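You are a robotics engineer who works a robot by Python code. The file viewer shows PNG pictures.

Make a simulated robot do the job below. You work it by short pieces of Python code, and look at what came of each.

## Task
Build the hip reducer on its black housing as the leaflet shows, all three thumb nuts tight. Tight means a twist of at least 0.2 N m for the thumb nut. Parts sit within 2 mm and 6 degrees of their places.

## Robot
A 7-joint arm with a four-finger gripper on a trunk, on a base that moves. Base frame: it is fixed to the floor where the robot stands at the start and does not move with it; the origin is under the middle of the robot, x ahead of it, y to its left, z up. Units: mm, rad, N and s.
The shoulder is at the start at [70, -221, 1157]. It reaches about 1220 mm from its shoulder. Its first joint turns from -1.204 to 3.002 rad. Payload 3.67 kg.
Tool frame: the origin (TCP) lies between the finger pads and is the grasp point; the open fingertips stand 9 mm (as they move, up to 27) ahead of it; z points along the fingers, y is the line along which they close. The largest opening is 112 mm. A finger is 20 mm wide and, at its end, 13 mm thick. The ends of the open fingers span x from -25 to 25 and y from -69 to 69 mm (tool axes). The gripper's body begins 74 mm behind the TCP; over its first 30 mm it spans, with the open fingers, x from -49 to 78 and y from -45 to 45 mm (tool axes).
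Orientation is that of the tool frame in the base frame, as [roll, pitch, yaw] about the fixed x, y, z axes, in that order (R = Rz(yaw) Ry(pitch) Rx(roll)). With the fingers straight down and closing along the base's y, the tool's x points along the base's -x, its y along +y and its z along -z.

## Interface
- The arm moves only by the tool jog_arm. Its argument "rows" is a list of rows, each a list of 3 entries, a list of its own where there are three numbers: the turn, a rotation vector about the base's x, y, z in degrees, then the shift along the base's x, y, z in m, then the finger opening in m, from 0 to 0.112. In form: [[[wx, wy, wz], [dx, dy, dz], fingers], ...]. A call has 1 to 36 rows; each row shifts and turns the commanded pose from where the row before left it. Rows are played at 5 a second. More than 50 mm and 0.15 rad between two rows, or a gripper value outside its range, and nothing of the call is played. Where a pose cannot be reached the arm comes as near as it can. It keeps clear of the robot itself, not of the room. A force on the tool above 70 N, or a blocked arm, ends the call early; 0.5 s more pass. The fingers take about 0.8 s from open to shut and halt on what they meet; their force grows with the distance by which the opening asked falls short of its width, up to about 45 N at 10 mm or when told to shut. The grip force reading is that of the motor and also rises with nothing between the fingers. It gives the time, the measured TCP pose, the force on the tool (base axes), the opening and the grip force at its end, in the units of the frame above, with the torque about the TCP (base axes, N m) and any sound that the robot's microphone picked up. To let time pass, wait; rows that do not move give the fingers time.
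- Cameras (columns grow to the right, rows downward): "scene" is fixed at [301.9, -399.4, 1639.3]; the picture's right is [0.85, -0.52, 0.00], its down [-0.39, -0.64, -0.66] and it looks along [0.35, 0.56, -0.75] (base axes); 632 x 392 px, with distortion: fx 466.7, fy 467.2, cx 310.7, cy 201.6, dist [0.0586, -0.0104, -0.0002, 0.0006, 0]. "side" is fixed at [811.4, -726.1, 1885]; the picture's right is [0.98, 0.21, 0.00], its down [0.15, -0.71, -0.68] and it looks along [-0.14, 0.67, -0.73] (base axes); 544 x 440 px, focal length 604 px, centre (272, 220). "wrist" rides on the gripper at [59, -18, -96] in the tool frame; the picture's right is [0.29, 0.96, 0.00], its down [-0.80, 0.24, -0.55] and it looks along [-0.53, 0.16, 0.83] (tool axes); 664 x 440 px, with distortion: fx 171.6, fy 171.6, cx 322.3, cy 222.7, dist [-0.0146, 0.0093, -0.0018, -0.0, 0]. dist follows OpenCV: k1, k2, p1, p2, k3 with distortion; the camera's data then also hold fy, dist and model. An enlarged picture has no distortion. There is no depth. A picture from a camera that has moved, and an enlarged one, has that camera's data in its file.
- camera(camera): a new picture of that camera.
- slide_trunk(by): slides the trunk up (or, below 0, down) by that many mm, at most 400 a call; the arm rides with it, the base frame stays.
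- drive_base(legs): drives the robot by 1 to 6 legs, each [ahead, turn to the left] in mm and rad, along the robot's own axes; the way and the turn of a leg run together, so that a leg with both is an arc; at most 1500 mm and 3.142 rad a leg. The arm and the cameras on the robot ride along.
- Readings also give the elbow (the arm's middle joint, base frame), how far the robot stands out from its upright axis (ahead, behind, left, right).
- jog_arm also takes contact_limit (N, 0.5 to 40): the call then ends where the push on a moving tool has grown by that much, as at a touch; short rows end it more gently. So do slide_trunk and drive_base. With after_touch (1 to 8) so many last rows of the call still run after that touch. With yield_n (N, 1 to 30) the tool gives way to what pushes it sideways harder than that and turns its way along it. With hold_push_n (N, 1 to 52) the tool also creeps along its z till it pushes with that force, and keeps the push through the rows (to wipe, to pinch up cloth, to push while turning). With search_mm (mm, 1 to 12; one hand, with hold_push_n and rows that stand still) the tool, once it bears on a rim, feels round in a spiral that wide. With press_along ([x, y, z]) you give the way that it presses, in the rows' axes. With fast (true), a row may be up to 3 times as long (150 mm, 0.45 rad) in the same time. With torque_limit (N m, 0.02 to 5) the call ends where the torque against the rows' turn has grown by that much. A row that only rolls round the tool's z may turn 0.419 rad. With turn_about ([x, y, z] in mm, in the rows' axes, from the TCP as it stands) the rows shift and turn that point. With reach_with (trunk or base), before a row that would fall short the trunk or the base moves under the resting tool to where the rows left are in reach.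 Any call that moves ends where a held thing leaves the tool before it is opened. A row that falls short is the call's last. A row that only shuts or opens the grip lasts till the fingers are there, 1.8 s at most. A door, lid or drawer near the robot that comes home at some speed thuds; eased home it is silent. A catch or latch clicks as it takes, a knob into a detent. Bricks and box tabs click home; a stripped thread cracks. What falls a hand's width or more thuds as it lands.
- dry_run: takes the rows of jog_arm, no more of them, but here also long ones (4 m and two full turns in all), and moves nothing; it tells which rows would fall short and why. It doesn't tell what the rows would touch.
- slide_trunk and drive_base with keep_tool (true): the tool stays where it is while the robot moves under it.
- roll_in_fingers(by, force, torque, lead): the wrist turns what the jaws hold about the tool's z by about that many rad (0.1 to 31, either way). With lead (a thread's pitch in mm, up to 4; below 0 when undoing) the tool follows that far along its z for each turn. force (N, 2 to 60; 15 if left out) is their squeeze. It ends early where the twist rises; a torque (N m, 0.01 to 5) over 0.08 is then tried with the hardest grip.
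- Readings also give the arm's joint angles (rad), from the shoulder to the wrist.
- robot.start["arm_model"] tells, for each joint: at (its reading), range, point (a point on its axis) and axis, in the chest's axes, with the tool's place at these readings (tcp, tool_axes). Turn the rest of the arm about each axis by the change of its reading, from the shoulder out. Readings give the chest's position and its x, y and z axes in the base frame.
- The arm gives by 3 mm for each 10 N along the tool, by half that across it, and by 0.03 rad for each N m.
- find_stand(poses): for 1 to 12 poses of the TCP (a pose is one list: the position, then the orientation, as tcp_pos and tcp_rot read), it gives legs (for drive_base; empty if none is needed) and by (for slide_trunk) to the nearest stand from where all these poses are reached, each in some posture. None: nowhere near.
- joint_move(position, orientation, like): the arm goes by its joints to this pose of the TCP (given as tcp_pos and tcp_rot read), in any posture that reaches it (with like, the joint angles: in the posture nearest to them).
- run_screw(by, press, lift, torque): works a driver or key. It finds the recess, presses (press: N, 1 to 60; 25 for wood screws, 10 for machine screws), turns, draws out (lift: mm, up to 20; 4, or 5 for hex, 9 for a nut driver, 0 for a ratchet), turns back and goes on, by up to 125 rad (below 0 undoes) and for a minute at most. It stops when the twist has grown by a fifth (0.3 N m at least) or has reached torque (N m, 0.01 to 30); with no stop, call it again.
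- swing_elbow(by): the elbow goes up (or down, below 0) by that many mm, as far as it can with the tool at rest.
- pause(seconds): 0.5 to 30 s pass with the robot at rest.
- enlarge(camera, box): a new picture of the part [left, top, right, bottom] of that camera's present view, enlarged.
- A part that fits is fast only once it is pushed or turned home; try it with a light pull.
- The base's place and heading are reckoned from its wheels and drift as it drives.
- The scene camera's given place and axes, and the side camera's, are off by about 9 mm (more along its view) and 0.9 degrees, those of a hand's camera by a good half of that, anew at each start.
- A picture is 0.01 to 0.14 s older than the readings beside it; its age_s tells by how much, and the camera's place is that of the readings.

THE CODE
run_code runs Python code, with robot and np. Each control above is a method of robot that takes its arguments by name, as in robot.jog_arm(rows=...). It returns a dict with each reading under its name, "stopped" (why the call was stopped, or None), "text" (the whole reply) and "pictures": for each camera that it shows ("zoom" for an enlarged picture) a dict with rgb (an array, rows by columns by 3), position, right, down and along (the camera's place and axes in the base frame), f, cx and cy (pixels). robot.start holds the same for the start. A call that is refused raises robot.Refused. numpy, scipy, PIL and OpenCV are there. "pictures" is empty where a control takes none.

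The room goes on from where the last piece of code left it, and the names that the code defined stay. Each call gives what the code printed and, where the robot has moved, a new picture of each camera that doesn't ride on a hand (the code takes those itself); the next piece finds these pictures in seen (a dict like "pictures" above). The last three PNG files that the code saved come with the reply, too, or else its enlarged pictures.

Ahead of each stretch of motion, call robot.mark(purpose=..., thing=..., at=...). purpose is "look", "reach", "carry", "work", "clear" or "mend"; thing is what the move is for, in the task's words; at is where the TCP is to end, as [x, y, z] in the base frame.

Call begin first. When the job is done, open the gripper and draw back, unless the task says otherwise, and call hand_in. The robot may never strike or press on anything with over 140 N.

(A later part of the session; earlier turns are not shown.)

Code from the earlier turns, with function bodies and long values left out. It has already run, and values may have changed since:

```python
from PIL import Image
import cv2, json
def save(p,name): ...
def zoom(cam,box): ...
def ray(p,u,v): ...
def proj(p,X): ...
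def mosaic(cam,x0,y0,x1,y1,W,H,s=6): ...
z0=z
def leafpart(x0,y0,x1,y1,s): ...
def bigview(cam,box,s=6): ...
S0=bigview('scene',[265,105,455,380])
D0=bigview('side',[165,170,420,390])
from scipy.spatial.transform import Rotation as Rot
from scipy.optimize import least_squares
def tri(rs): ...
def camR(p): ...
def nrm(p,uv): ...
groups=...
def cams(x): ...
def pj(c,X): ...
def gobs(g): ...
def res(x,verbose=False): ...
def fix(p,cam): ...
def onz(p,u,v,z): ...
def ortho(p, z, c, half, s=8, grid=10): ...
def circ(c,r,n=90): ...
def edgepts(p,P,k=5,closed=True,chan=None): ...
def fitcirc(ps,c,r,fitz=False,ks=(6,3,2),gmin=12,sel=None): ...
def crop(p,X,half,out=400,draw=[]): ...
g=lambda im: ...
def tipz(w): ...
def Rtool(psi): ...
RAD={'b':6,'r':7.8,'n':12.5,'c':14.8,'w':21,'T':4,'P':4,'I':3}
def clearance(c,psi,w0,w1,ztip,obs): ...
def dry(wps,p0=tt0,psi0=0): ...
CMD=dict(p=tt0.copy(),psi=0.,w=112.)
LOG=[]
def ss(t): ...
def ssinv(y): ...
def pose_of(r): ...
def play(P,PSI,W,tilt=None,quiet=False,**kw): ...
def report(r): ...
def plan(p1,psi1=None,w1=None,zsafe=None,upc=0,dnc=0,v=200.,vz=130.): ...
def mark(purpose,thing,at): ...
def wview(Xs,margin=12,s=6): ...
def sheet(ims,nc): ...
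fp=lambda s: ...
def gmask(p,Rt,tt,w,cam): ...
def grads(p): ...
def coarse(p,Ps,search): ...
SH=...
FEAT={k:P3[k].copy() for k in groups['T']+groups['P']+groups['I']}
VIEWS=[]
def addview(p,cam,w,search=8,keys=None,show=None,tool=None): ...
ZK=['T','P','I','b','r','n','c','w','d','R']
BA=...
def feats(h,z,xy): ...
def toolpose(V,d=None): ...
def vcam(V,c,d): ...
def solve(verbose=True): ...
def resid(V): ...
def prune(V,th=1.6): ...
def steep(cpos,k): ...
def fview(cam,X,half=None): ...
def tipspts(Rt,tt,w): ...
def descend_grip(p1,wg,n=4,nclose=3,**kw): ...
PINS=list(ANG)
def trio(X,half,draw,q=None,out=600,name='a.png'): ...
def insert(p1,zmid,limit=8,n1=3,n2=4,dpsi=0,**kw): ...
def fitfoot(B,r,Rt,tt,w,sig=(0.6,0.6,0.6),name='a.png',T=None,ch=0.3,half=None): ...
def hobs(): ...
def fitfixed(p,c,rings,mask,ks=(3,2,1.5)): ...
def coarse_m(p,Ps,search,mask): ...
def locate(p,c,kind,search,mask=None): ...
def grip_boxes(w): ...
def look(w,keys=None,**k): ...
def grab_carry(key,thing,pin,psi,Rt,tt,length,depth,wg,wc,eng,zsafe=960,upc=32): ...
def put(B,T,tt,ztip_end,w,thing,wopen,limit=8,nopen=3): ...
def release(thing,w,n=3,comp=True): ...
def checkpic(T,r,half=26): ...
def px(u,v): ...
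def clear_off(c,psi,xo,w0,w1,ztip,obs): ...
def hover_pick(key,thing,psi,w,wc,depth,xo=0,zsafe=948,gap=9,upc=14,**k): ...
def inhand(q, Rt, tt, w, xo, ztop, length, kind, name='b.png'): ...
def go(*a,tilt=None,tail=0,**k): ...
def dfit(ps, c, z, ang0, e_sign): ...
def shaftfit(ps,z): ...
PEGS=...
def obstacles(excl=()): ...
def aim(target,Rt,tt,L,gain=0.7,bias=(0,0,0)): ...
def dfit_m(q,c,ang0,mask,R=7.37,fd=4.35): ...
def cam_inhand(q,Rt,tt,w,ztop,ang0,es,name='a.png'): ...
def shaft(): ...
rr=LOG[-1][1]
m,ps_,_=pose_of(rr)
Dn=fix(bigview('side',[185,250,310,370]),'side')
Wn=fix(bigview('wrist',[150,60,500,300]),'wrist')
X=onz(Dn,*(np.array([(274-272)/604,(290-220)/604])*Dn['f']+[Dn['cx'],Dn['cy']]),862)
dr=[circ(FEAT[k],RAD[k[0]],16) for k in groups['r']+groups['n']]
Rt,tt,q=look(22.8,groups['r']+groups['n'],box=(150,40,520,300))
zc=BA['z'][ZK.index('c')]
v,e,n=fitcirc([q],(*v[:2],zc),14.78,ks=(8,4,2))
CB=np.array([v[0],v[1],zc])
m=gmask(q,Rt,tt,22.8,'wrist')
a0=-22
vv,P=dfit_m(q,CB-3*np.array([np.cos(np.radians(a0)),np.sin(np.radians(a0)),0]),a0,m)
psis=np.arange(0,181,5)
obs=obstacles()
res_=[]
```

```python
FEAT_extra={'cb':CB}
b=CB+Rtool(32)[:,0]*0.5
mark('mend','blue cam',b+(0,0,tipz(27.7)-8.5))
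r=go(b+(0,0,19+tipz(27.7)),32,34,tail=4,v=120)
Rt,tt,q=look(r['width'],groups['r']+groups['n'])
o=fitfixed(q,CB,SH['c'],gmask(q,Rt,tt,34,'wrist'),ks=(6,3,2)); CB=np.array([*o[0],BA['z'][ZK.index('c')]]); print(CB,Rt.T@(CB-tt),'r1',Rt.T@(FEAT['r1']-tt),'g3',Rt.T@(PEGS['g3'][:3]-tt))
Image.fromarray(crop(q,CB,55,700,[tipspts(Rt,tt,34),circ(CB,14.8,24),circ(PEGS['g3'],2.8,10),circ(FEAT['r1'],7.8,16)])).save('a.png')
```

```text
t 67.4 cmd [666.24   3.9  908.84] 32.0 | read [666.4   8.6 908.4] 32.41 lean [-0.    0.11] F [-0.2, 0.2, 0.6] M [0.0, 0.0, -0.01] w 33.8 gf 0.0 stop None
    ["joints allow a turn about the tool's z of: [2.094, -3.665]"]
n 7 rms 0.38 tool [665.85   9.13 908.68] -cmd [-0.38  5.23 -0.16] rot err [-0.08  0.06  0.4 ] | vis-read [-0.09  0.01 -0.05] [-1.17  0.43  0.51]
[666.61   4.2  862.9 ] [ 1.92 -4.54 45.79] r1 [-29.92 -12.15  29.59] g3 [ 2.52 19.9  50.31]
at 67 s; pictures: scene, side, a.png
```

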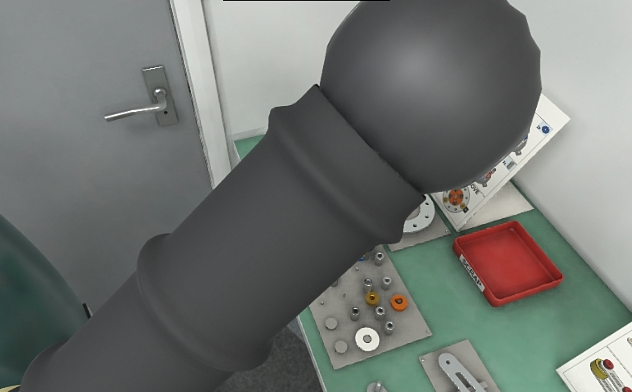

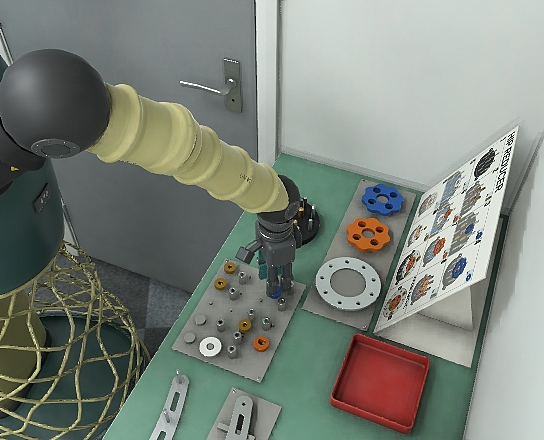

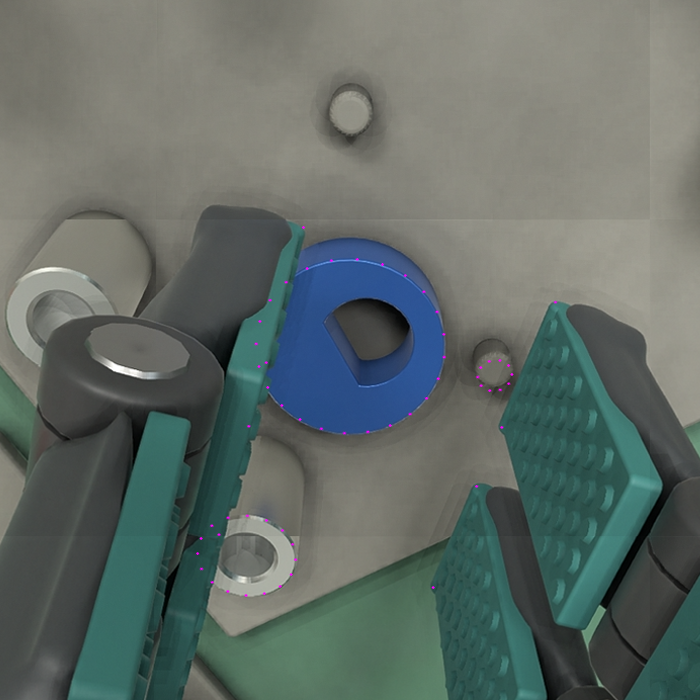

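```python
CMD['p']=tt-np.array([-0.3,0.3,0]); CMD['psi']=32.4
tgt=CB+Rtool(32.4)[:,0]*0.4+(0,0,17.5+tipz(27.7))
r=go(tgt,32.4,34,v=10)
Rt,tt,q=look(r['width'],groups['r']+groups['n'])
o=fitfixed(q,CB,SH['c'],gmask(q,Rt,tt,34,'wrist'),ks=(6,3,2)); CB=np.array([*o[0],BA['z'][ZK.index('c')]]); print(CB,Rt.T@(CB-tt),'r1',Rt.T@(FEAT['r1']-tt))
err=Rt.T@(CB-tt)
if np.hypot(err[0]+0.4,err[1])<1.6:
    p1=aim(CB-(0,0,8.5),Rt,tt,(-0.4,0,tipz(27.7)),gain=0.6)
    p0=CMD['p'];t=np.arange(1,7)/6;P=p0+ss(t*2.5)[:,None]*(p1-p0);P[:,2]=p0[2]+t*(p1[2]-p0[2])
    r=play(P,[CMD['psi']]*6,[34]*6,contact_limit=5)
    if not r['stopped']:
        r=play([CMD['p']]*3,[CMD['psi']]*3,[28,22,17])
    Rt,tt,q=look(r['width'],groups['r']+groups['n']); ztop=(Rt.T@(CB-tt))[2]; print(ztop)
    hole,fl=cam_inhand(q,Rt,tt,r['width'],ztop,-15.5,1)
```

```text
t 68.4 cmd [666.27   3.99 907.29] 32.4 | read [666.4   3.1 907.2] 32.41 lean [-0.    0.11] F [-0.6, 0.0, 0.9] M [-0.01, 0.01, 0.01] w 33.8 gf 0.0 stop None
    ["joints allow a turn about the tool's z of: [2.094, -3.665]"]
n 6 rms 0.45 tool [666.06   3.05 906.81] -cmd [-0.21 -0.94 -0.48] rot err [-0.01  0.1  -0.02] | vis-read [-0.12 -0.06  0.04] [ 0.02  0.37 -0.07]
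[666.85   4.33 862.89] [-1.42  0.62 43.92] r1 [-33.03  -6.98  27.7 ]
t 70.4 cmd [666.69   4.68 881.57] 32.4 | read [665.3   5.5 882.2] 32.41 lean [-0.    0.11] F [-1.4, -0.3, 1.0] M [0.01, -0.03, 0.02] w 33.8 gf 0.0 stop stopped in row 6: the force on the tool changed by as much as was asked; the commanded pose now lies on the row's line, as far along as the tool got
    ["joints allow a turn about the tool's z of: [2.094, -3.665]", "stopped in row 6: the force on the tool changed by as much as was asked; the commanded pose now lies on the row's line, as far along as the tool got"]
n 7 rms 0.36 tool [665.59   4.89 882.05] -cmd [-1.1   0.21  0.48] rot err [0.08 0.08 0.01] | vis-read [-0.02  0.08 -0.01] [0.26 0.87 0.07]
19.158744733572806
cam centre in tool [-0.54 -1.23 19.16] hole [ 1.48  0.62 19.16] flat -12.73 ecc 2.74 -10.0
at 70 s; pictures: scene, side, a.png
```

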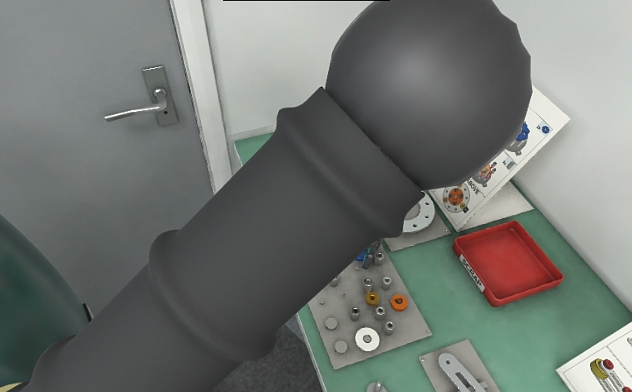

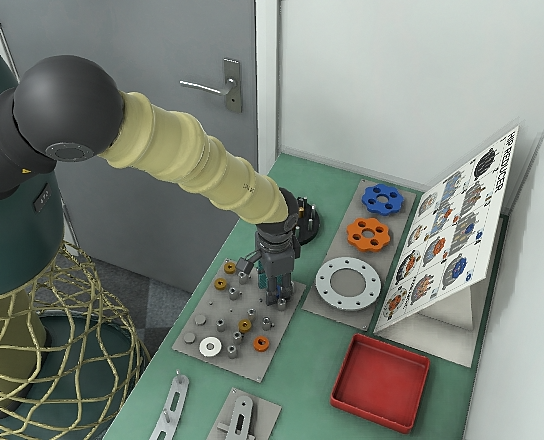

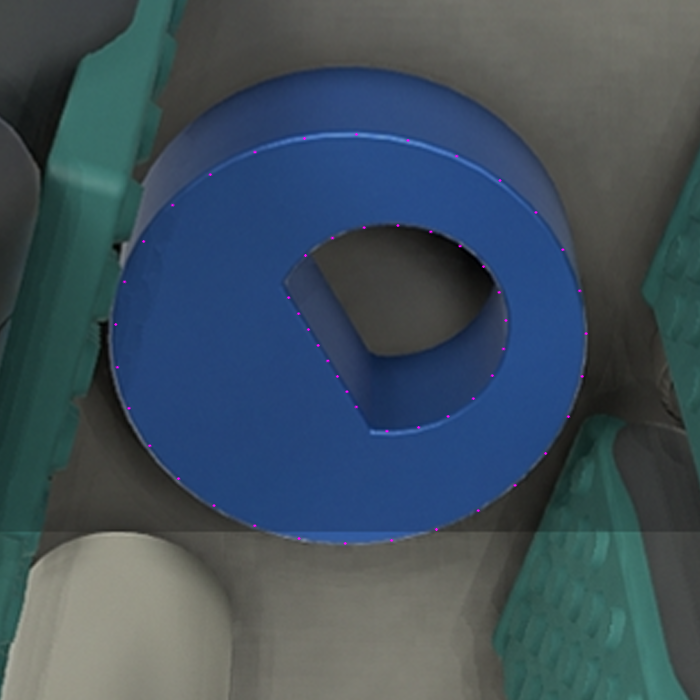

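```python
CMD['p'][2]=tt[2]
r=play([CMD['p']]*4,[CMD['psi']]*4,[28,22,17,17])
Rt,tt,q=look(r['width'],groups['r']+groups['n']); ztop=(Rt.T@(CB-tt))[2]; print(ztop)
hole,fl=cam_inhand(q,Rt,tt,r['width'],ztop,-14,1)
Image.fromarray(np.hstack([crop(q,CB,40,700,[tipspts(Rt,tt,r['width'])]),crop(fview('side',CB),CB+(0,0,15),45,700,[tipspts(Rt,tt,r['width'])])])).save('b.png')
```

```text
t 71.8 cmd [666.69   4.68 882.05] 32.4 | read [664.9   5.4 882.2] 32.41 lean [0.04 0.05] F [0.1, 0.4, 0.0] M [0.01, -0.04, -0.04] w 28.0 gf 43.1 stop None
    ['mean force: [0.12, -0.09, 0.53]', "joints allow a turn about the tool's z of: [2.094, -3.665]"]
n 5 rms 0.28 tool [665.19   4.71 882.1 ] -cmd [-1.5   0.04  0.05] rot err [0.12 0.05 0.03] | vis-read [0.02 0.06 0.01] [0.25 0.8  0.11]
19.21178300264815
cam centre in tool [-0.62  0.05 19.21] hole [ 1.6   1.99 19.22] flat -12.4 ecc 2.95 -8.7
at 72 s; pictures: scene, side, a.png, b.png
```

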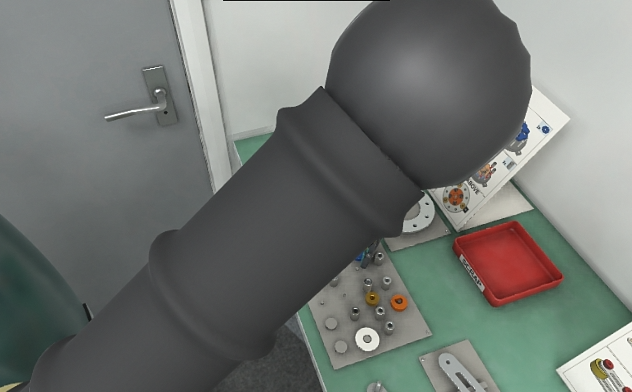

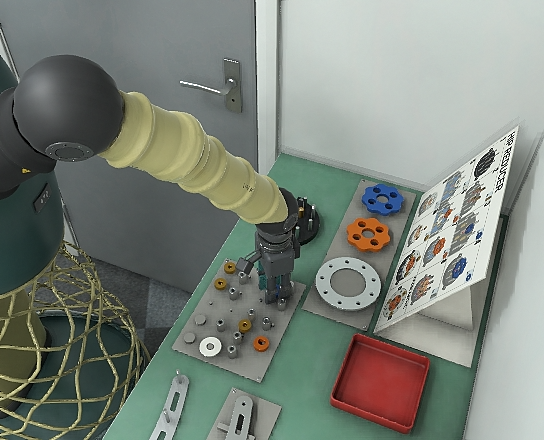

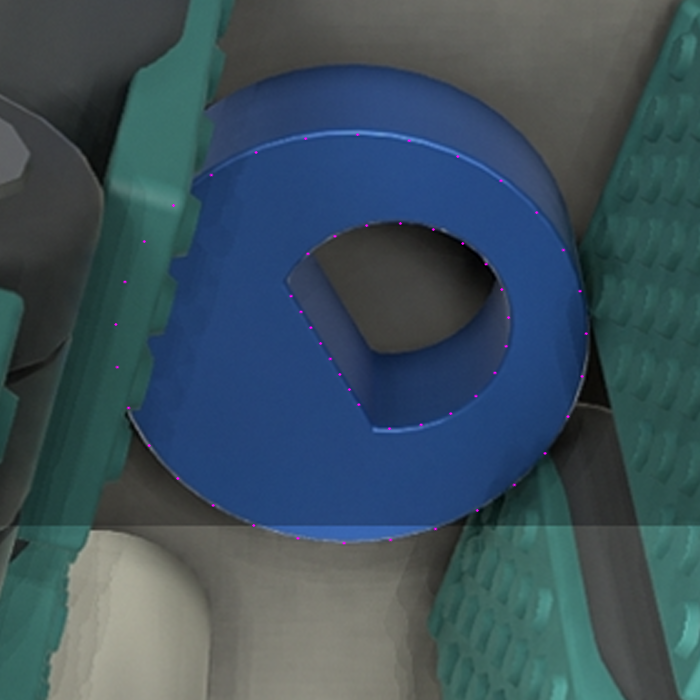

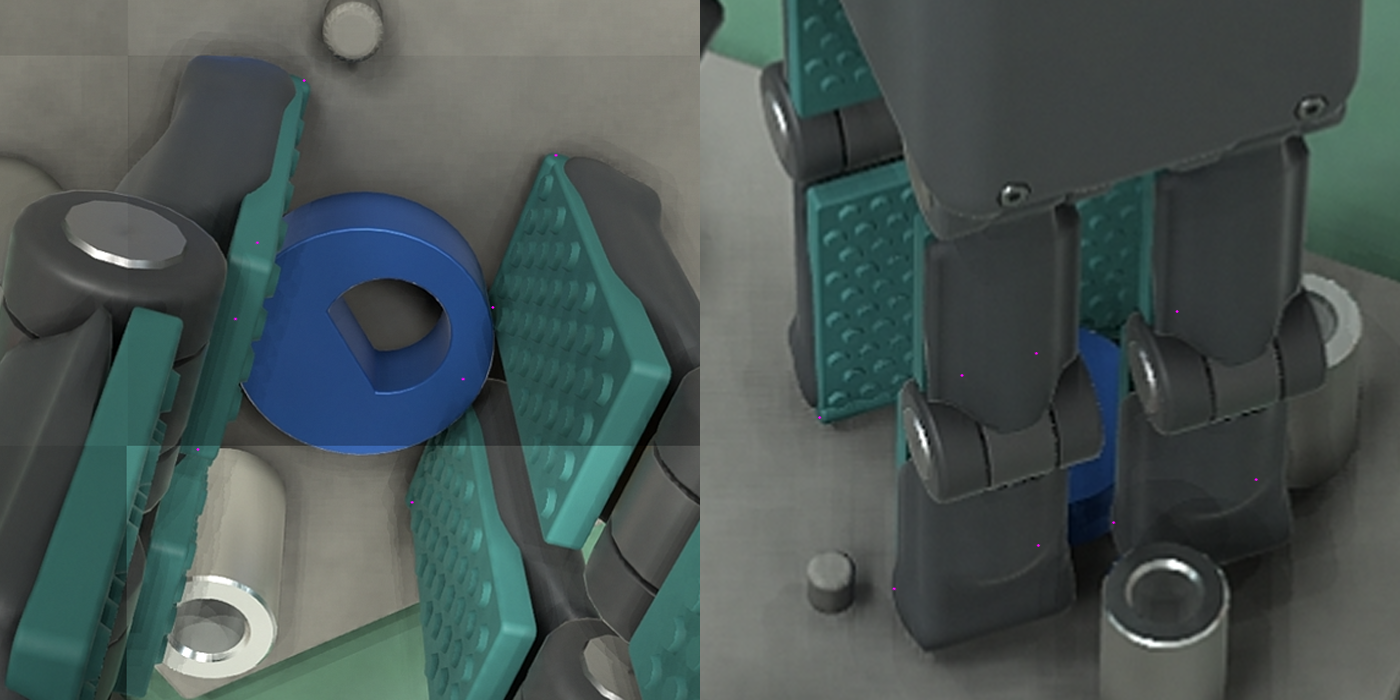

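```python
psi=CMD['psi']+(BA['h'][2]-(-11.8)); footc=hole+(0,0,10)
dest=shaft()-Rtool(psi)@footc
mark('carry','blue cam',dest-(0,0,7))
q_before=q
r=go(CMD['p']+(0,0,14),v=30)
p=fix(bigview('wrist',[290,165,400,290]),'wrist'); Rt,tt=p['Rt'],p['tt']
hole2,fl2=cam_inhand(p,Rt,tt,r['width'],ztop,-12,1)
```

```text
t 73.0 cmd [666.69   4.68 896.05] 32.4 | read [666.5   3.9 896.8] 32.41 lean [-0.    0.11] F [0.4, 0.5, 0.6] M [0.01, 0.0, 0.03] w 28.0 gf 43.2 stop None
    ["joints allow a turn about the tool's z of: [2.094, -3.665]"]
cam centre in tool [-0.47  0.18 19.21] hole [ 1.67  2.12 19.22] flat -14.27 ecc 2.89 -9.8
at 73 s; pictures: scene, side, a.png
```

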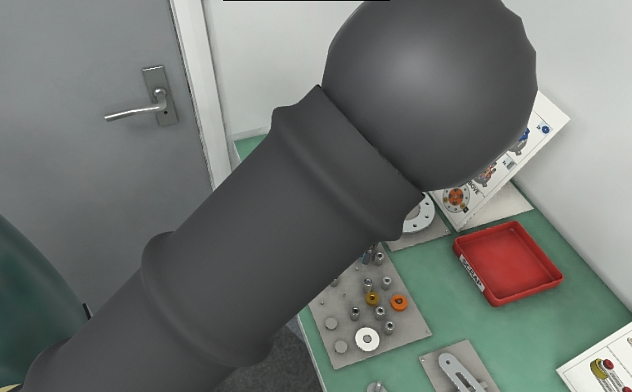

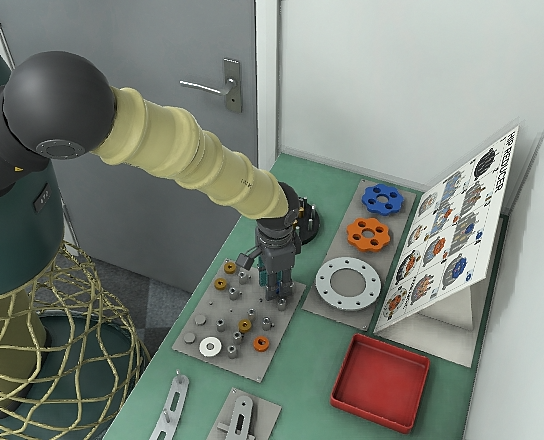

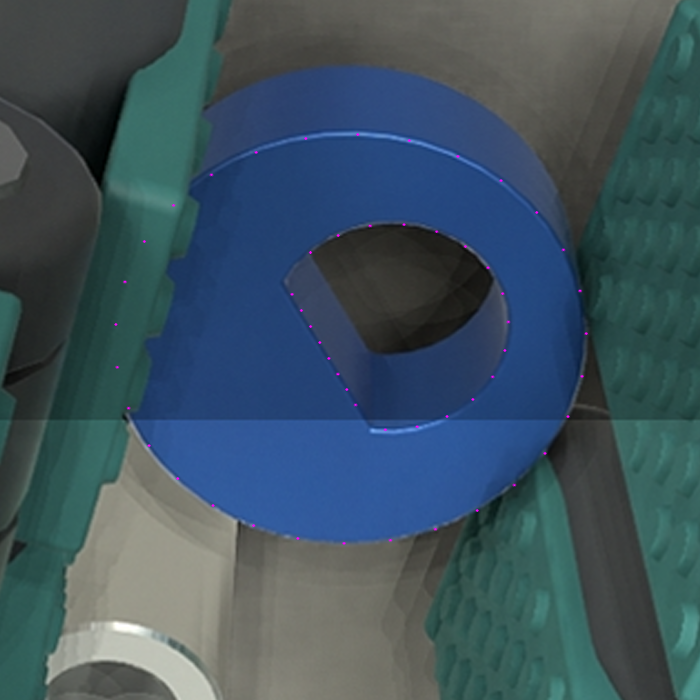

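```python
psi=CMD['psi']+(BA['h'][2]-(-13.2)); footc=np.array([1.9,2.05,29.0]); dest=shaft()-Rtool(psi)@footc; print(psi,dest)
r=go(dest+(0,0,3.5),psi,zsafe=945,upc=20,dnc=12,tail=4,vz=90)
if not r['stopped']:
    Rt,tt,q=look(r['width'],PINS)
    hole,fl=cam_inhand(q,Rt,tt,r['width'],ztop,-100.6,1,'b.png'); B=tt+Rt@(hole+(0,0,10)); print(B-shaft())
    cc=tt+Rt@np.array([-0.5,0.1,ztop])
    ps=trio(B,26,[circ(cc,14.78,30),circ(cc-(0,0,10),14.78,30),circ(shaft(),7,20)],q)
```

```text
-55.03355140669478 [658.33 202.42 923.4 ]
t 78.8 cmd [658.33 202.42 926.9 ] -55.03 | read [659.7 202.  927.5] -54.92 lean [-0.17  0.3 ] F [0.4, -0.3, -0.2] M [0.0, -0.01, -0.01] w 28.0 gf 42.6 stop None
    ["joints allow a turn about the tool's z of: [1.047, -5.411]"]
n 4 rms 0.18 tool [658.58 202.82 927.46] -cmd [0.24 0.39 0.55] rot err [0.24 0.14 0.18] | vis-read [-0.04  0.01  0.02] [ 0.98 -1.08 -0.65]
cam centre in tool [-0.36  0.19 19.21] hole [ 1.55  2.08 19.22] flat -102.22 ecc 2.69 -99.6
[0.42 0.1  3.97]
at 79 s; pictures: scene, side, b.png, a.png
```

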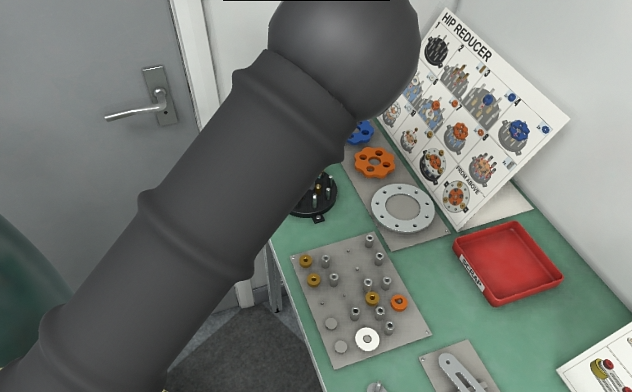

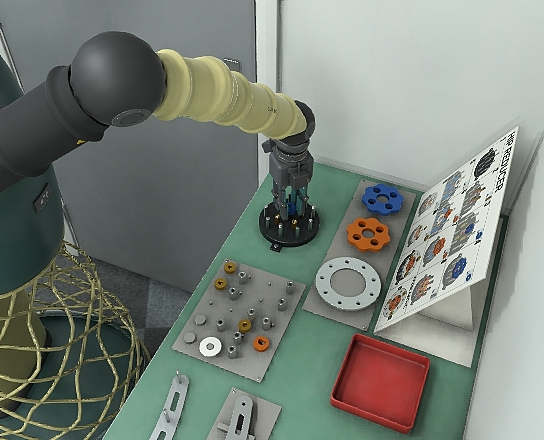

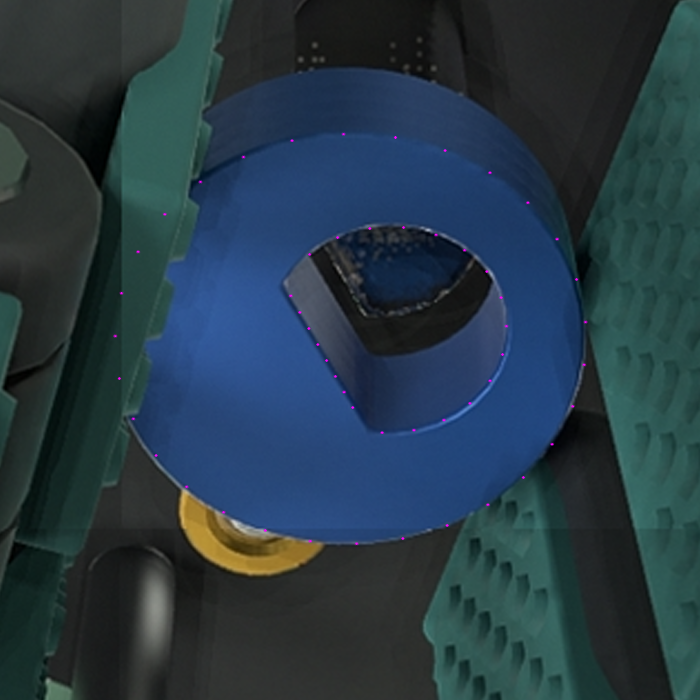

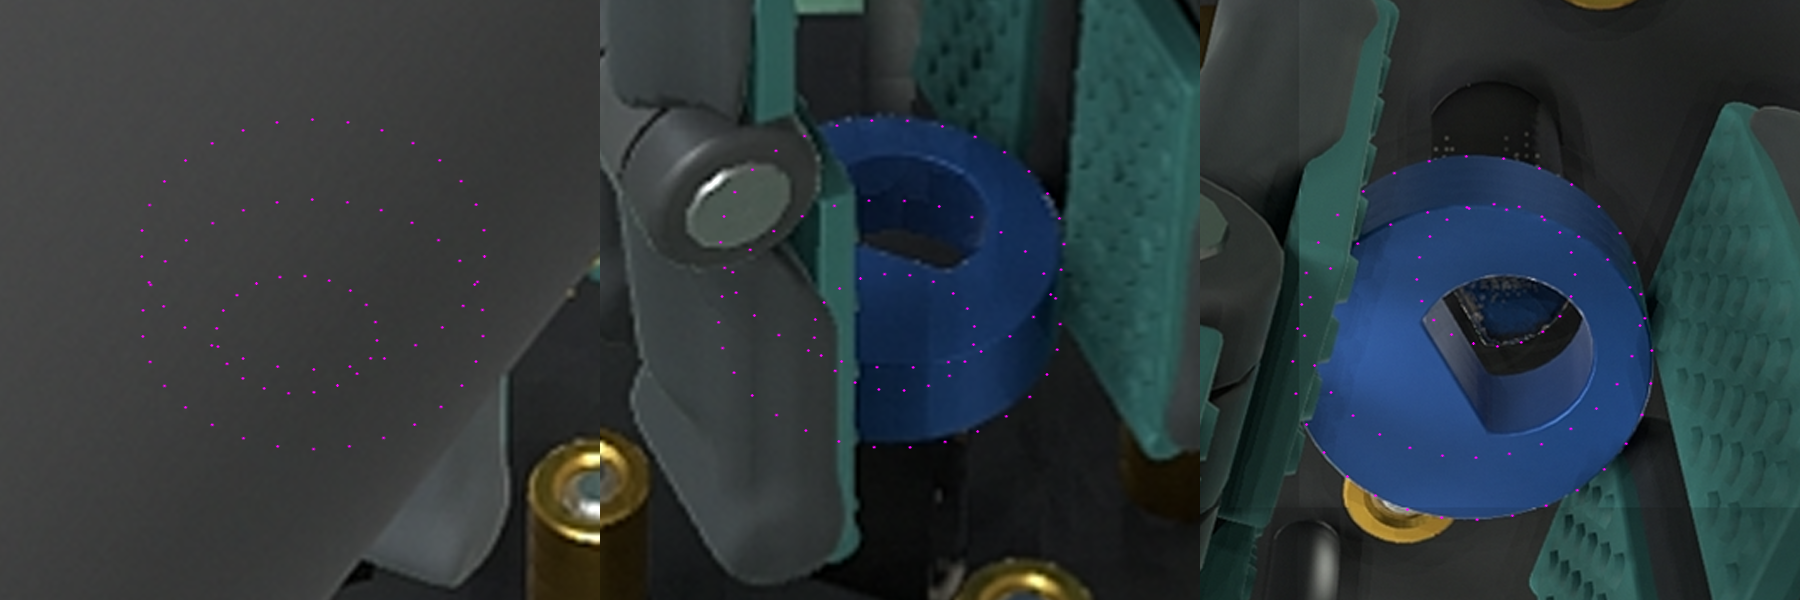

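```python
p1=CMD['p']+np.array([-0.2,-0.3,FEAT['I0'][2]+1.0-(tt[2]-tipz(28))])
r=insert(p1,CMD['p'][2]-3.2,6,n1=2,n2=4,dpsi=0.7)
Rt,tt,q=look(r['width'],PINS); print('tips z',tt[2]-tipz(28))
hole,fl=cam_inhand(q,Rt,tt,r['width'],ztop,-100.6,1,'a.png'); B=tt+Rt@(hole+(0,0,10)); print(B-shaft())
```

```text
t 80.4 cmd [658.13 202.12 915.29] -54.33 | read [658.9 202.2 917.4] -54.35 lean [-0.39  0.29] F [0.3, -0.1, 2.5] M [-0.02, 0.03, 0.03] w 28.0 gf 43.0 stop None
    ["joints allow a turn about the tool's z of: [1.047, -5.411]"]
n 5 rms 0.16 tool [658.46 202.3  916.62] -cmd [0.32 0.18 1.33] rot err [ 0.22  0.24 -0.05] | vis-read [-0.01 -0.    0.01] [-0.85  0.27 -0.92]
tips z 889.7276388863704
cam centre in tool [-0.47  0.05 19.21] hole [ 1.68  2.12 19.22] flat -99.59 ecc 2.99 -98.3
[ 0.13 -0.24 -6.96]
at 80 s; pictures: scene, side, a.png
```

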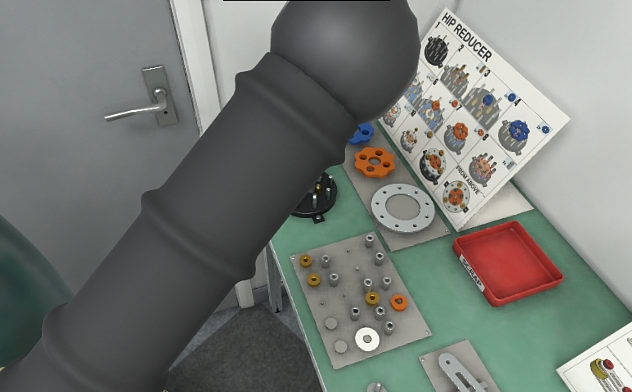

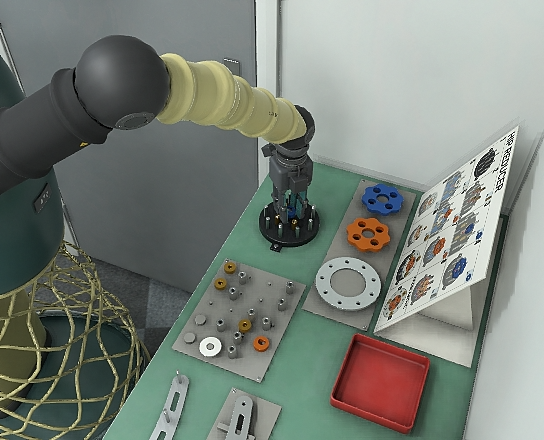

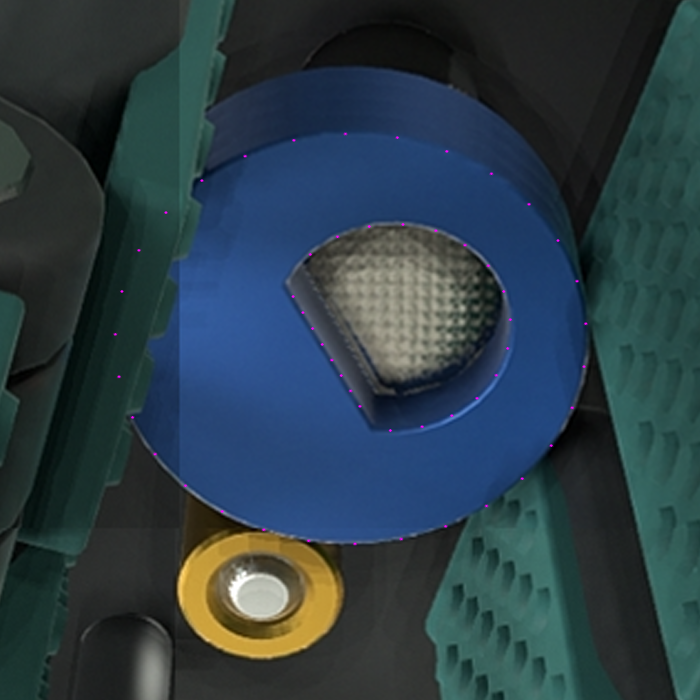

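```python
mark('clear','blue cam',CMD['p']+(0,0,1))
r=play([CMD['p']+(0,0,.5),CMD['p']+(0,0,1)],[CMD['psi']]*2,[32,36])
a=np.radians(BA['h'][2]); fdir=np.array([np.cos(a),np.sin(a),0]); zH=FEAT['I0'][2]-24
cc=shaft()+3*fdir; cc[2]=zH+10; checkpic(cc,14.8,34)
```

```text
t 81.4 cmd [658.13 202.12 916.29] -54.33 | read [657.2 202.5 918.7] -54.52 lean [-0.03 -0.02] F [0.1, 0.6, 0.3] M [0.0, 0.01, 0.01] w 35.6 gf 0.1 stop None
    ["joints allow a turn about the tool's z of: [1.047, -5.411]"]
at 81 s; pictures: scene, side, a.png
```

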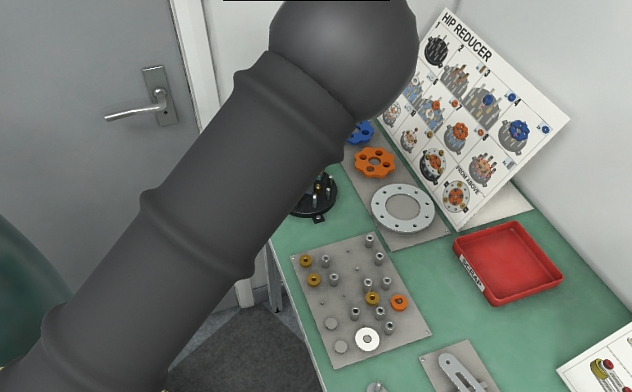

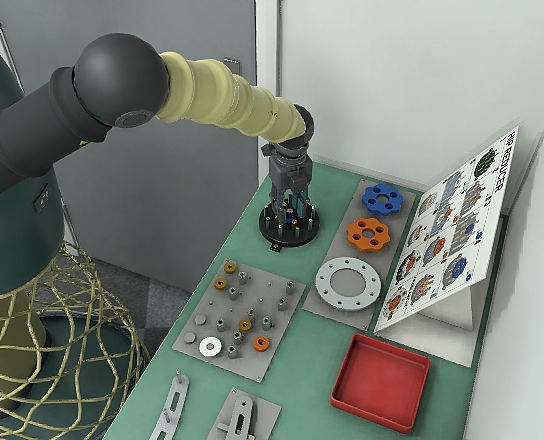

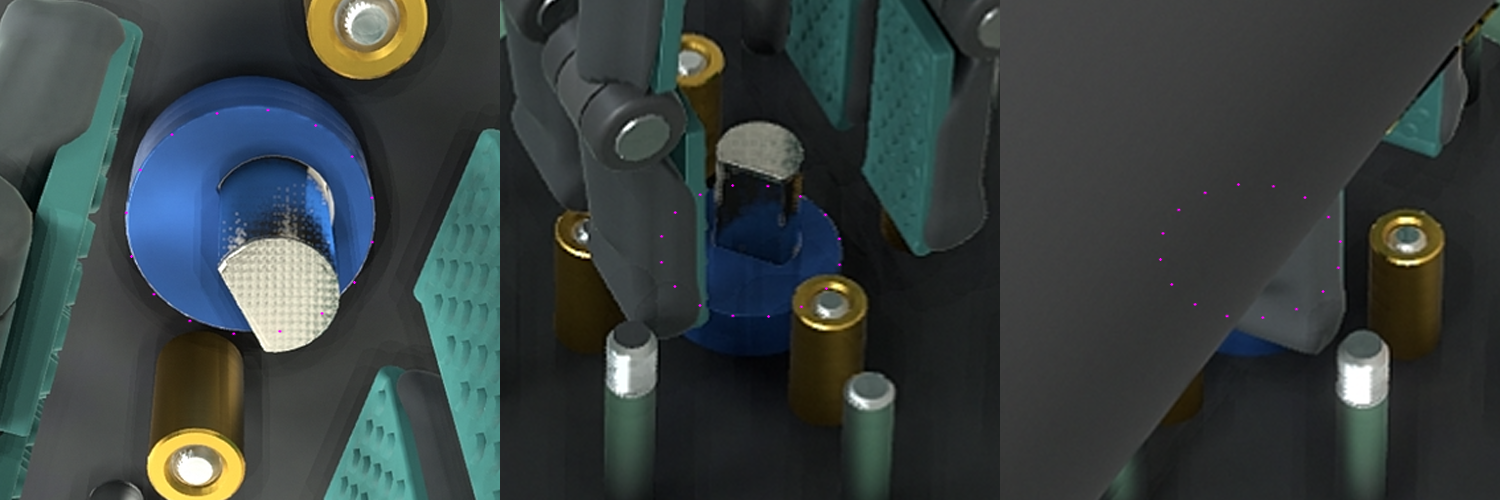

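```python
Sf,Df=fix(S0,'scene'),fix(D0,'side'); zs=fix(z0,'scene'); sd=fix(robot.start['pictures']['side'],'side')
for n_,a_,b_ in [('TL',(314,13),(518,126)),('TR',(518,197),(487,281)),('BR',(331,383),(375,333))]:
    print(n_,tri([(zs['position'],ray(zs,*a_)),(sd['position'],ray(sd,*b_))]))
print('BL',onz(zs,195,183,853))
zt_=850
print('wall',onz(Sf,2,170,zt_),onz(Sf,640,25,zt_),onz(Df,1100,5,zt_),onz(Df,1536,118,zt_))
def discfit(ps,c,a0,lobe0,masks=None,fitz=True,R0=46.9,A=2.6,ks=(5,3,2)):
    v=np.array([c[0],c[1],c[2],a0,29.0,9.45,15.35])
    def C(v):
        return [circ((v[0],v[1],v[2]),v[6],60)]+[circ((v[0]+v[4]*np.cos(np.radians(v[3]+90*i)),v[1]+v[4]*np.sin(np.radians(v[3]+90*i)),v[2]),v[5],40) for i in range(4)]
    v0=v.copy()
    for k in ks:
        obs=[]
        for i,p in enumerate(ps):
            for j,P in enumerate(C(v)):
                e,n,g,ok=edgepts(p,P,k); ok&=g>8
                if masks is not None:
                    u=np.clip(np.round(proj(p,P)).astype(int),0,np.array(masks[i].shape[::-1])-1); ok&=masks[i][u[:,1],u[:,0]]==0
                obs.append((p,j,e,n,ok))
        def f(x):
            c_=C(x); return np.concatenate([((proj(p,c_[j])-e)*n).sum(1)[ok] for p,j,e,n,ok in obs]+[(x-v0)[2:3]*(0.1 if fitz else 100)])
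        v=least_squares(f,v,loss='cauchy',f_scale=0.5).x
    return v,C(v)
def outline(p,c,z):
    th=np.radians(np.arange(0,360,1.0)); rr=np.arange(41,53,0.05)
    X=np.stack([c[0]+rr[None]*np.cos(th)[:,None],c[1]+rr[None]*np.sin(th)[:,None],np.full((360,len(rr)),z)],-1); uv=proj(p,X).astype(np.float32)
    im=cv2.remap(cv2.GaussianBlur(p['rgb'].astype(np.float32),(0,0),0.7),uv[...,0],uv[...,1],cv2.INTER_LINEAR)
    g=np.linalg.norm(im[:,10:]-im[:,:-10],axis=-1); r=rr[5:-5][g.argmax(1)]
    d=p['position'][:2]-c[:2]; far=(np.c_[np.cos(th),np.sin(th)]@d/np.linalg.norm(d))<-0.45
    return th[far],r[far]
DISC={}
for k in('db','do'):
    v,_=discfit([Sf,Df],FEAT[k],34.4,0); print(k,v)
    th,r_=map(np.concatenate,zip(*[outline(p,v,v[2]) for p in(Sf,Df)]))
    f=lambda x:x[0]+x[1]*np.cos(8*(th-x[4]))+x[2]*np.cos(16*(th-x[4]))+x[3]*np.cos(24*(th-x[4]))-r_
    s=least_squares(f,[47,2.6,0,0,np.radians(10 if k=='db' else -10)],loss='cauchy',f_scale=0.2); print(s.x[:4],np.degrees(s.x[4]),np.median(abs(s.fun)))
    DISC[k]=dict(c=v[:3],a=v[3],prof=s.x[:4],lobe=np.degrees(s.x[4]))
```

```text
TL (array([1101.53,  332.35, 1113.48]), [np.float64(0.31151943066836457), np.float64(0.31151943066835097)])
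TR (array([1032.82,  -75.93, 1106.96]), [np.float64(2.1715995756001774), np.float64(2.171599575600065)])
BR (array([882.6 , -42.73, 843.74]), [np.float64(0.6827660141419484), np.float64(0.6827660141419173)])
BL [958.37 364.36 853.  ]
wall [670.8  433.57 850.  ] [962.19 377.92 850.  ] [767.66 414.2  850.  ] [949.33 385.26 850.  ]
db [862.31 314.04 871.51  34.38  28.96   9.49  15.35]
[46.51  3.01 -0.2  -0.03] 11.800652560010105 0.13462218656754033
do [840.36 196.44 871.44  34.39  29.01   9.43  15.3 ]
[46.72  3.04 -0.2  -0.07] -10.642431308288732 0.07157576339955085
at 81 s; pictures: none, as the robot has not moved
```

```python
psiD=BA['h'][2]+180; D=DISC['db']['c'].copy(); XO=-6.55; wD=93.4
b=D-Rtool(psiD)[:,0]*XO
mark('reach','blue disc',b+(0,0,tipz(wD)-9.5))
r=go(b+(0,0,10+tipz(wD)),psiD,103,zsafe=950,upc=22,dnc=25,tail=4)
def wpic(box):
    p=bigview('wrist',list(box)); return fix(p,'wrist')
q=wpic((170,110,500,330)); Rt,tt=q['Rt'],q['tt']; m=gmask(q,Rt,tt,r['width'],'wrist')
v,C=discfit([q],D,34.4,0,[m],fitz=False,ks=(12,6,3,2)); print(v,'in tool',Rt.T@(v[:3]-tt),'tool-cmd',tt-CMD['p'],np.degrees(Rot.from_matrix(Rt@Rtool(CMD['psi']).T).as_rotvec()))
Image.fromarray(np.hstack([crop(q,D,80,800,[c[::2] for c in C]+[tipspts(Rt,tt,r['width'])]),crop(fview('side',D),D+(0,0,10),70,800,[tipspts(Rt,tt,r['width'])])])).save('a.png')
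```

```text
t 88.0 cmd [861.1 307.6 898.5] 79.37 | read [862.5 308.3 897.8] 79.22 lean [-0.13 -0.21] F [1.0, 0.8, 1.0] M [0.02, -0.03, -0.02] w 102.9 gf 0.1 stop None
    ["joints allow a turn about the tool's z of: [3.491, -2.618]"]
[862.3  314.59 871.51  34.28  28.9    9.51  15.37] in tool [-6.68  0.05 26.93] tool-cmd [ 0.1   0.58 -0.03] [-0.33  0.25 -0.3 ]
at 88 s; pictures: scene, side, a.png
```

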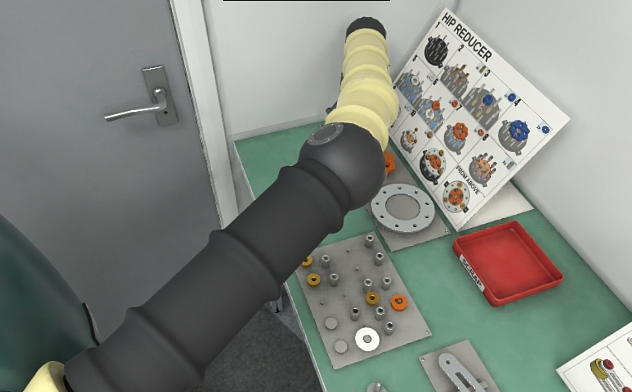

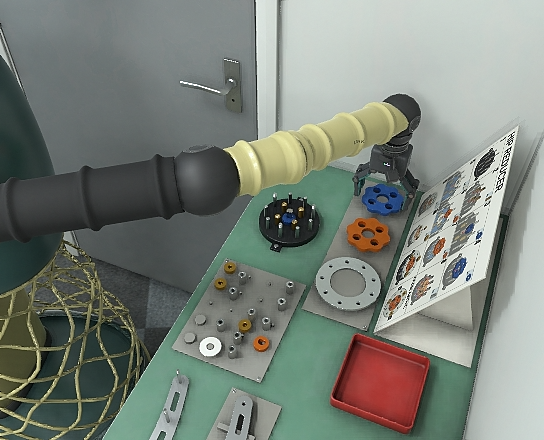

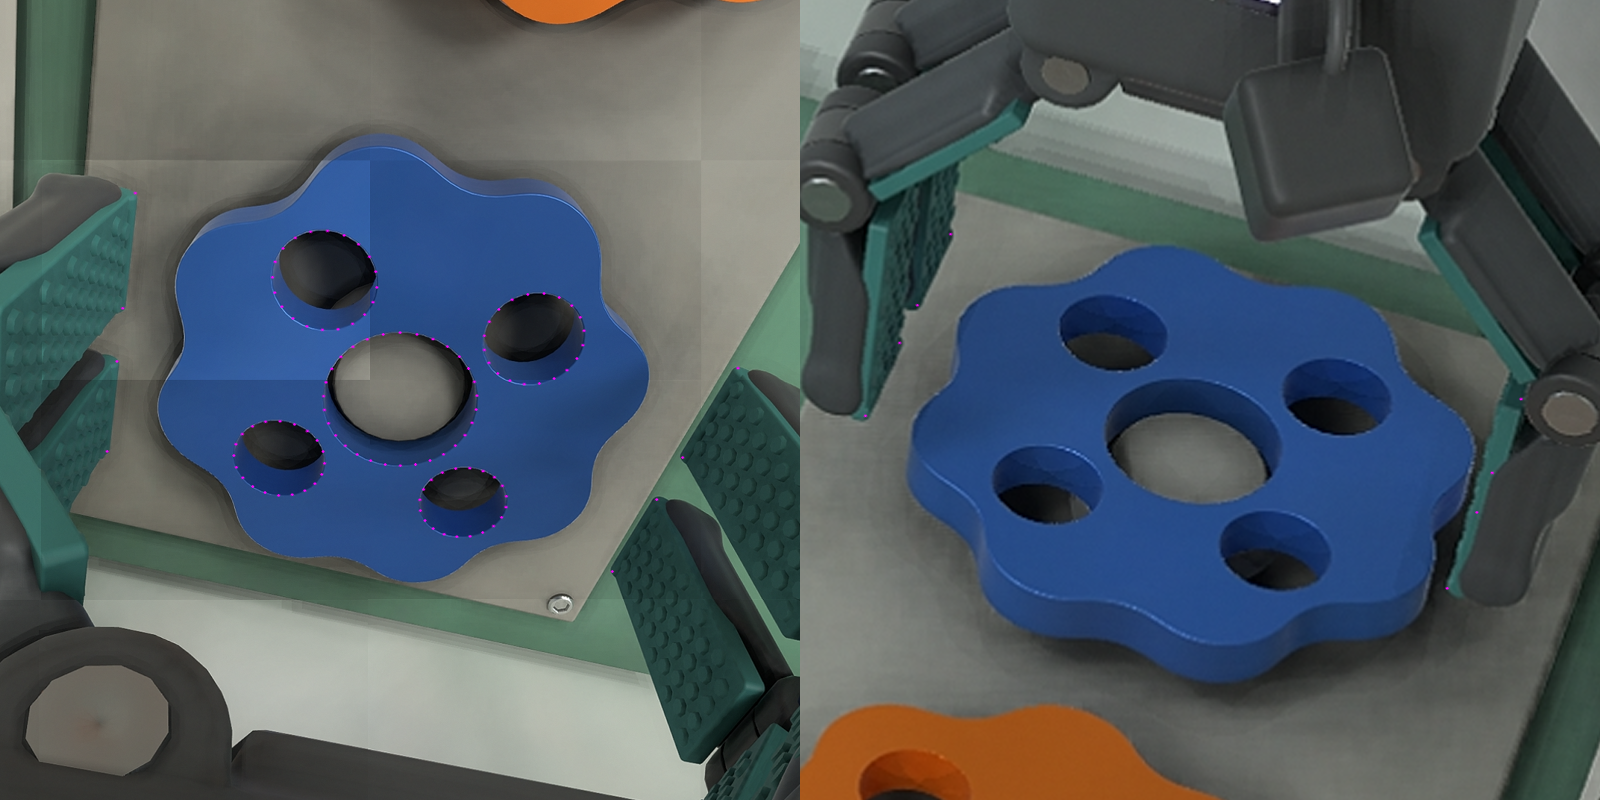

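```python
def disc_inhand(q,Rt,tt,w,guess,a0,ks=(8,4,2,2)):
    m=gmask(q,Rt,tt,w,'wrist'); c=tt+Rt@np.asarray(guess)
    v,C=discfit([q],c,a0,0,[m],fitz=False,ks=ks)
    # scale from the known 29 mm hole circle
    s=29.0/v[4]; c2=q['position']+(v[:3]-q['position'])*s
    print('disc',v,'in tool',Rt.T@(v[:3]-tt),'scaled',Rt.T@(c2-tt)); return v,C,Rt.T@(v[:3]-tt),Rt.T@(c2-tt)
p1=CMD['p']+np.array([0,0.2,-19.3])
r=go(p1,psiD+0.15,103,v=35)
q=wpic((170,130,500,340)); Rt,tt=q['Rt'],q['tt']
v,C,i1,i2=disc_inhand(q,Rt,tt,r['width'],(-6.6,0,7.7),34.4)
Image.fromarray(crop(q,D,80,700,[c[::2] for c in C]+[tipspts(Rt,tt,r['width'])])).save('a.png')
```

```text
t 89.3 cmd [861.1 307.8 879.2] 79.52 | read [862.  306.9 880.8] 79.27 lean [-0.29 -0.41] F [-0.4, -1.0, 0.2] M [-0.03, 0.02, -0.01] w 102.9 gf 0.1 stop None
    ["joints allow a turn about the tool's z of: [3.491, -2.618]"]
disc [862.47 313.87 871.71  34.45  28.64   9.44  15.25] in tool [-7.04 -0.39  7.7 ] scaled [-7.98 -0.12  9.12]
at 89 s; pictures: scene, side, a.png
```

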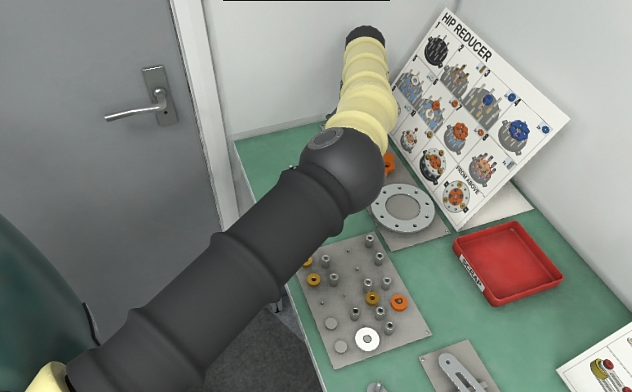

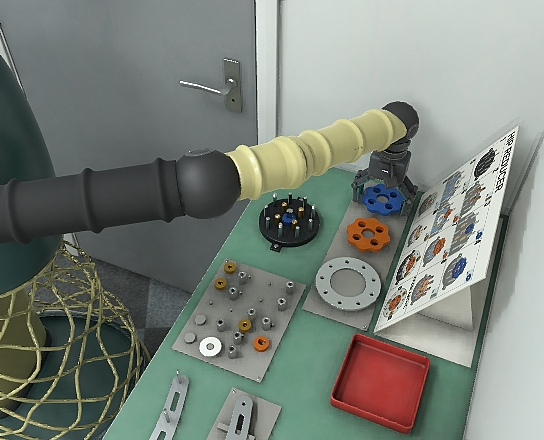

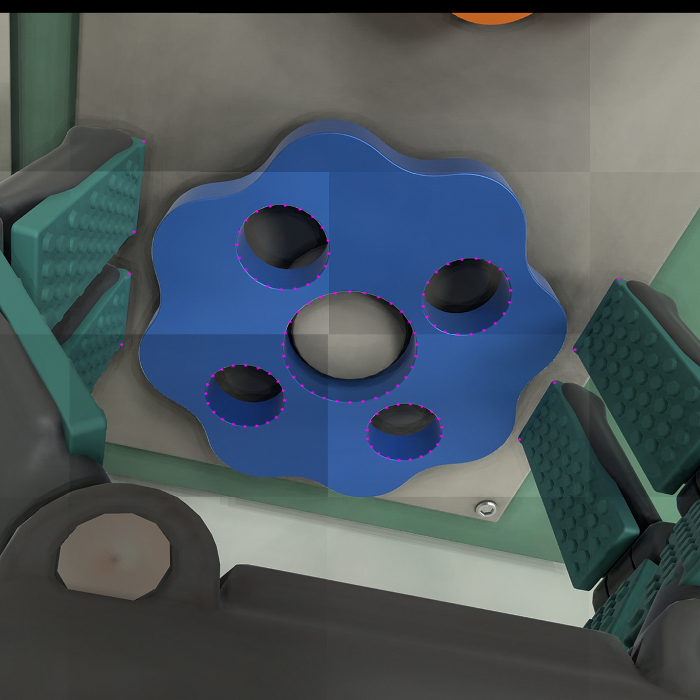

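```python
p1=CMD['p']+np.array([0.2,1.1,-1.0])
r=play([p1]*2,[CMD['psi']]*2,[100,98])
q=wpic((170,130,500,340)); Rt,tt=q['Rt'],q['tt']
v,C,i1,i2=disc_inhand(q,Rt,tt,r['width'],(-6.6,0,8),34.4)
if abs(i2[0]+6.55)<0.55:
    r=play([p1]*3,[CMD['psi']]*3,[92,86,82])
    q=wpic((170,130,500,340)); Rt,tt=q['Rt'],q['tt']
    v,C,i1,i2=disc_inhand(q,Rt,tt,r['width'],i2,34.4)
Image.fromarray(crop(q,D,80,700,[c[::2] for c in C]+[tipspts(Rt,tt,r['width'])])).save('a.png')
```

```text
t 89.8 cmd [861.3 308.9 878.2] 79.52 | read [860.4 308.4 878.6] 79.27 lean [-0.29 -0.41] F [0.8, 0.4, 0.2] M [-0.03, 0.04, -0.04] w 97.6 gf 0.0 stop None
    ["joints allow a turn about the tool's z of: [3.491, -2.618]"]
disc [863.44 314.88 871.18  34.28  29.1    9.61  15.48] in tool [-6.7  -0.47  8.  ] scaled [-6.44 -0.54  7.6 ]
t 91.2 cmd [861.3 308.9 878.2] 79.52 | read [860.7 308.1 879.1] 79.68 lean [-0.14 -0.27] F [-0.1, 0.4, -0.2] M [-0.02, -0.05, 0.0] w 93.4 gf 44.3 stop None
    ['mean force: [-0.33, -0.03, 0.5]', "joints allow a turn about the tool's z of: [3.491, -2.618]"]
disc [862.47 315.   871.44  34.73  29.01   9.59  15.44] in tool [-6.43 -0.04  7.61] scaled [-6.41 -0.04  7.58]
at 91 s; pictures: scene, side, a.png
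```

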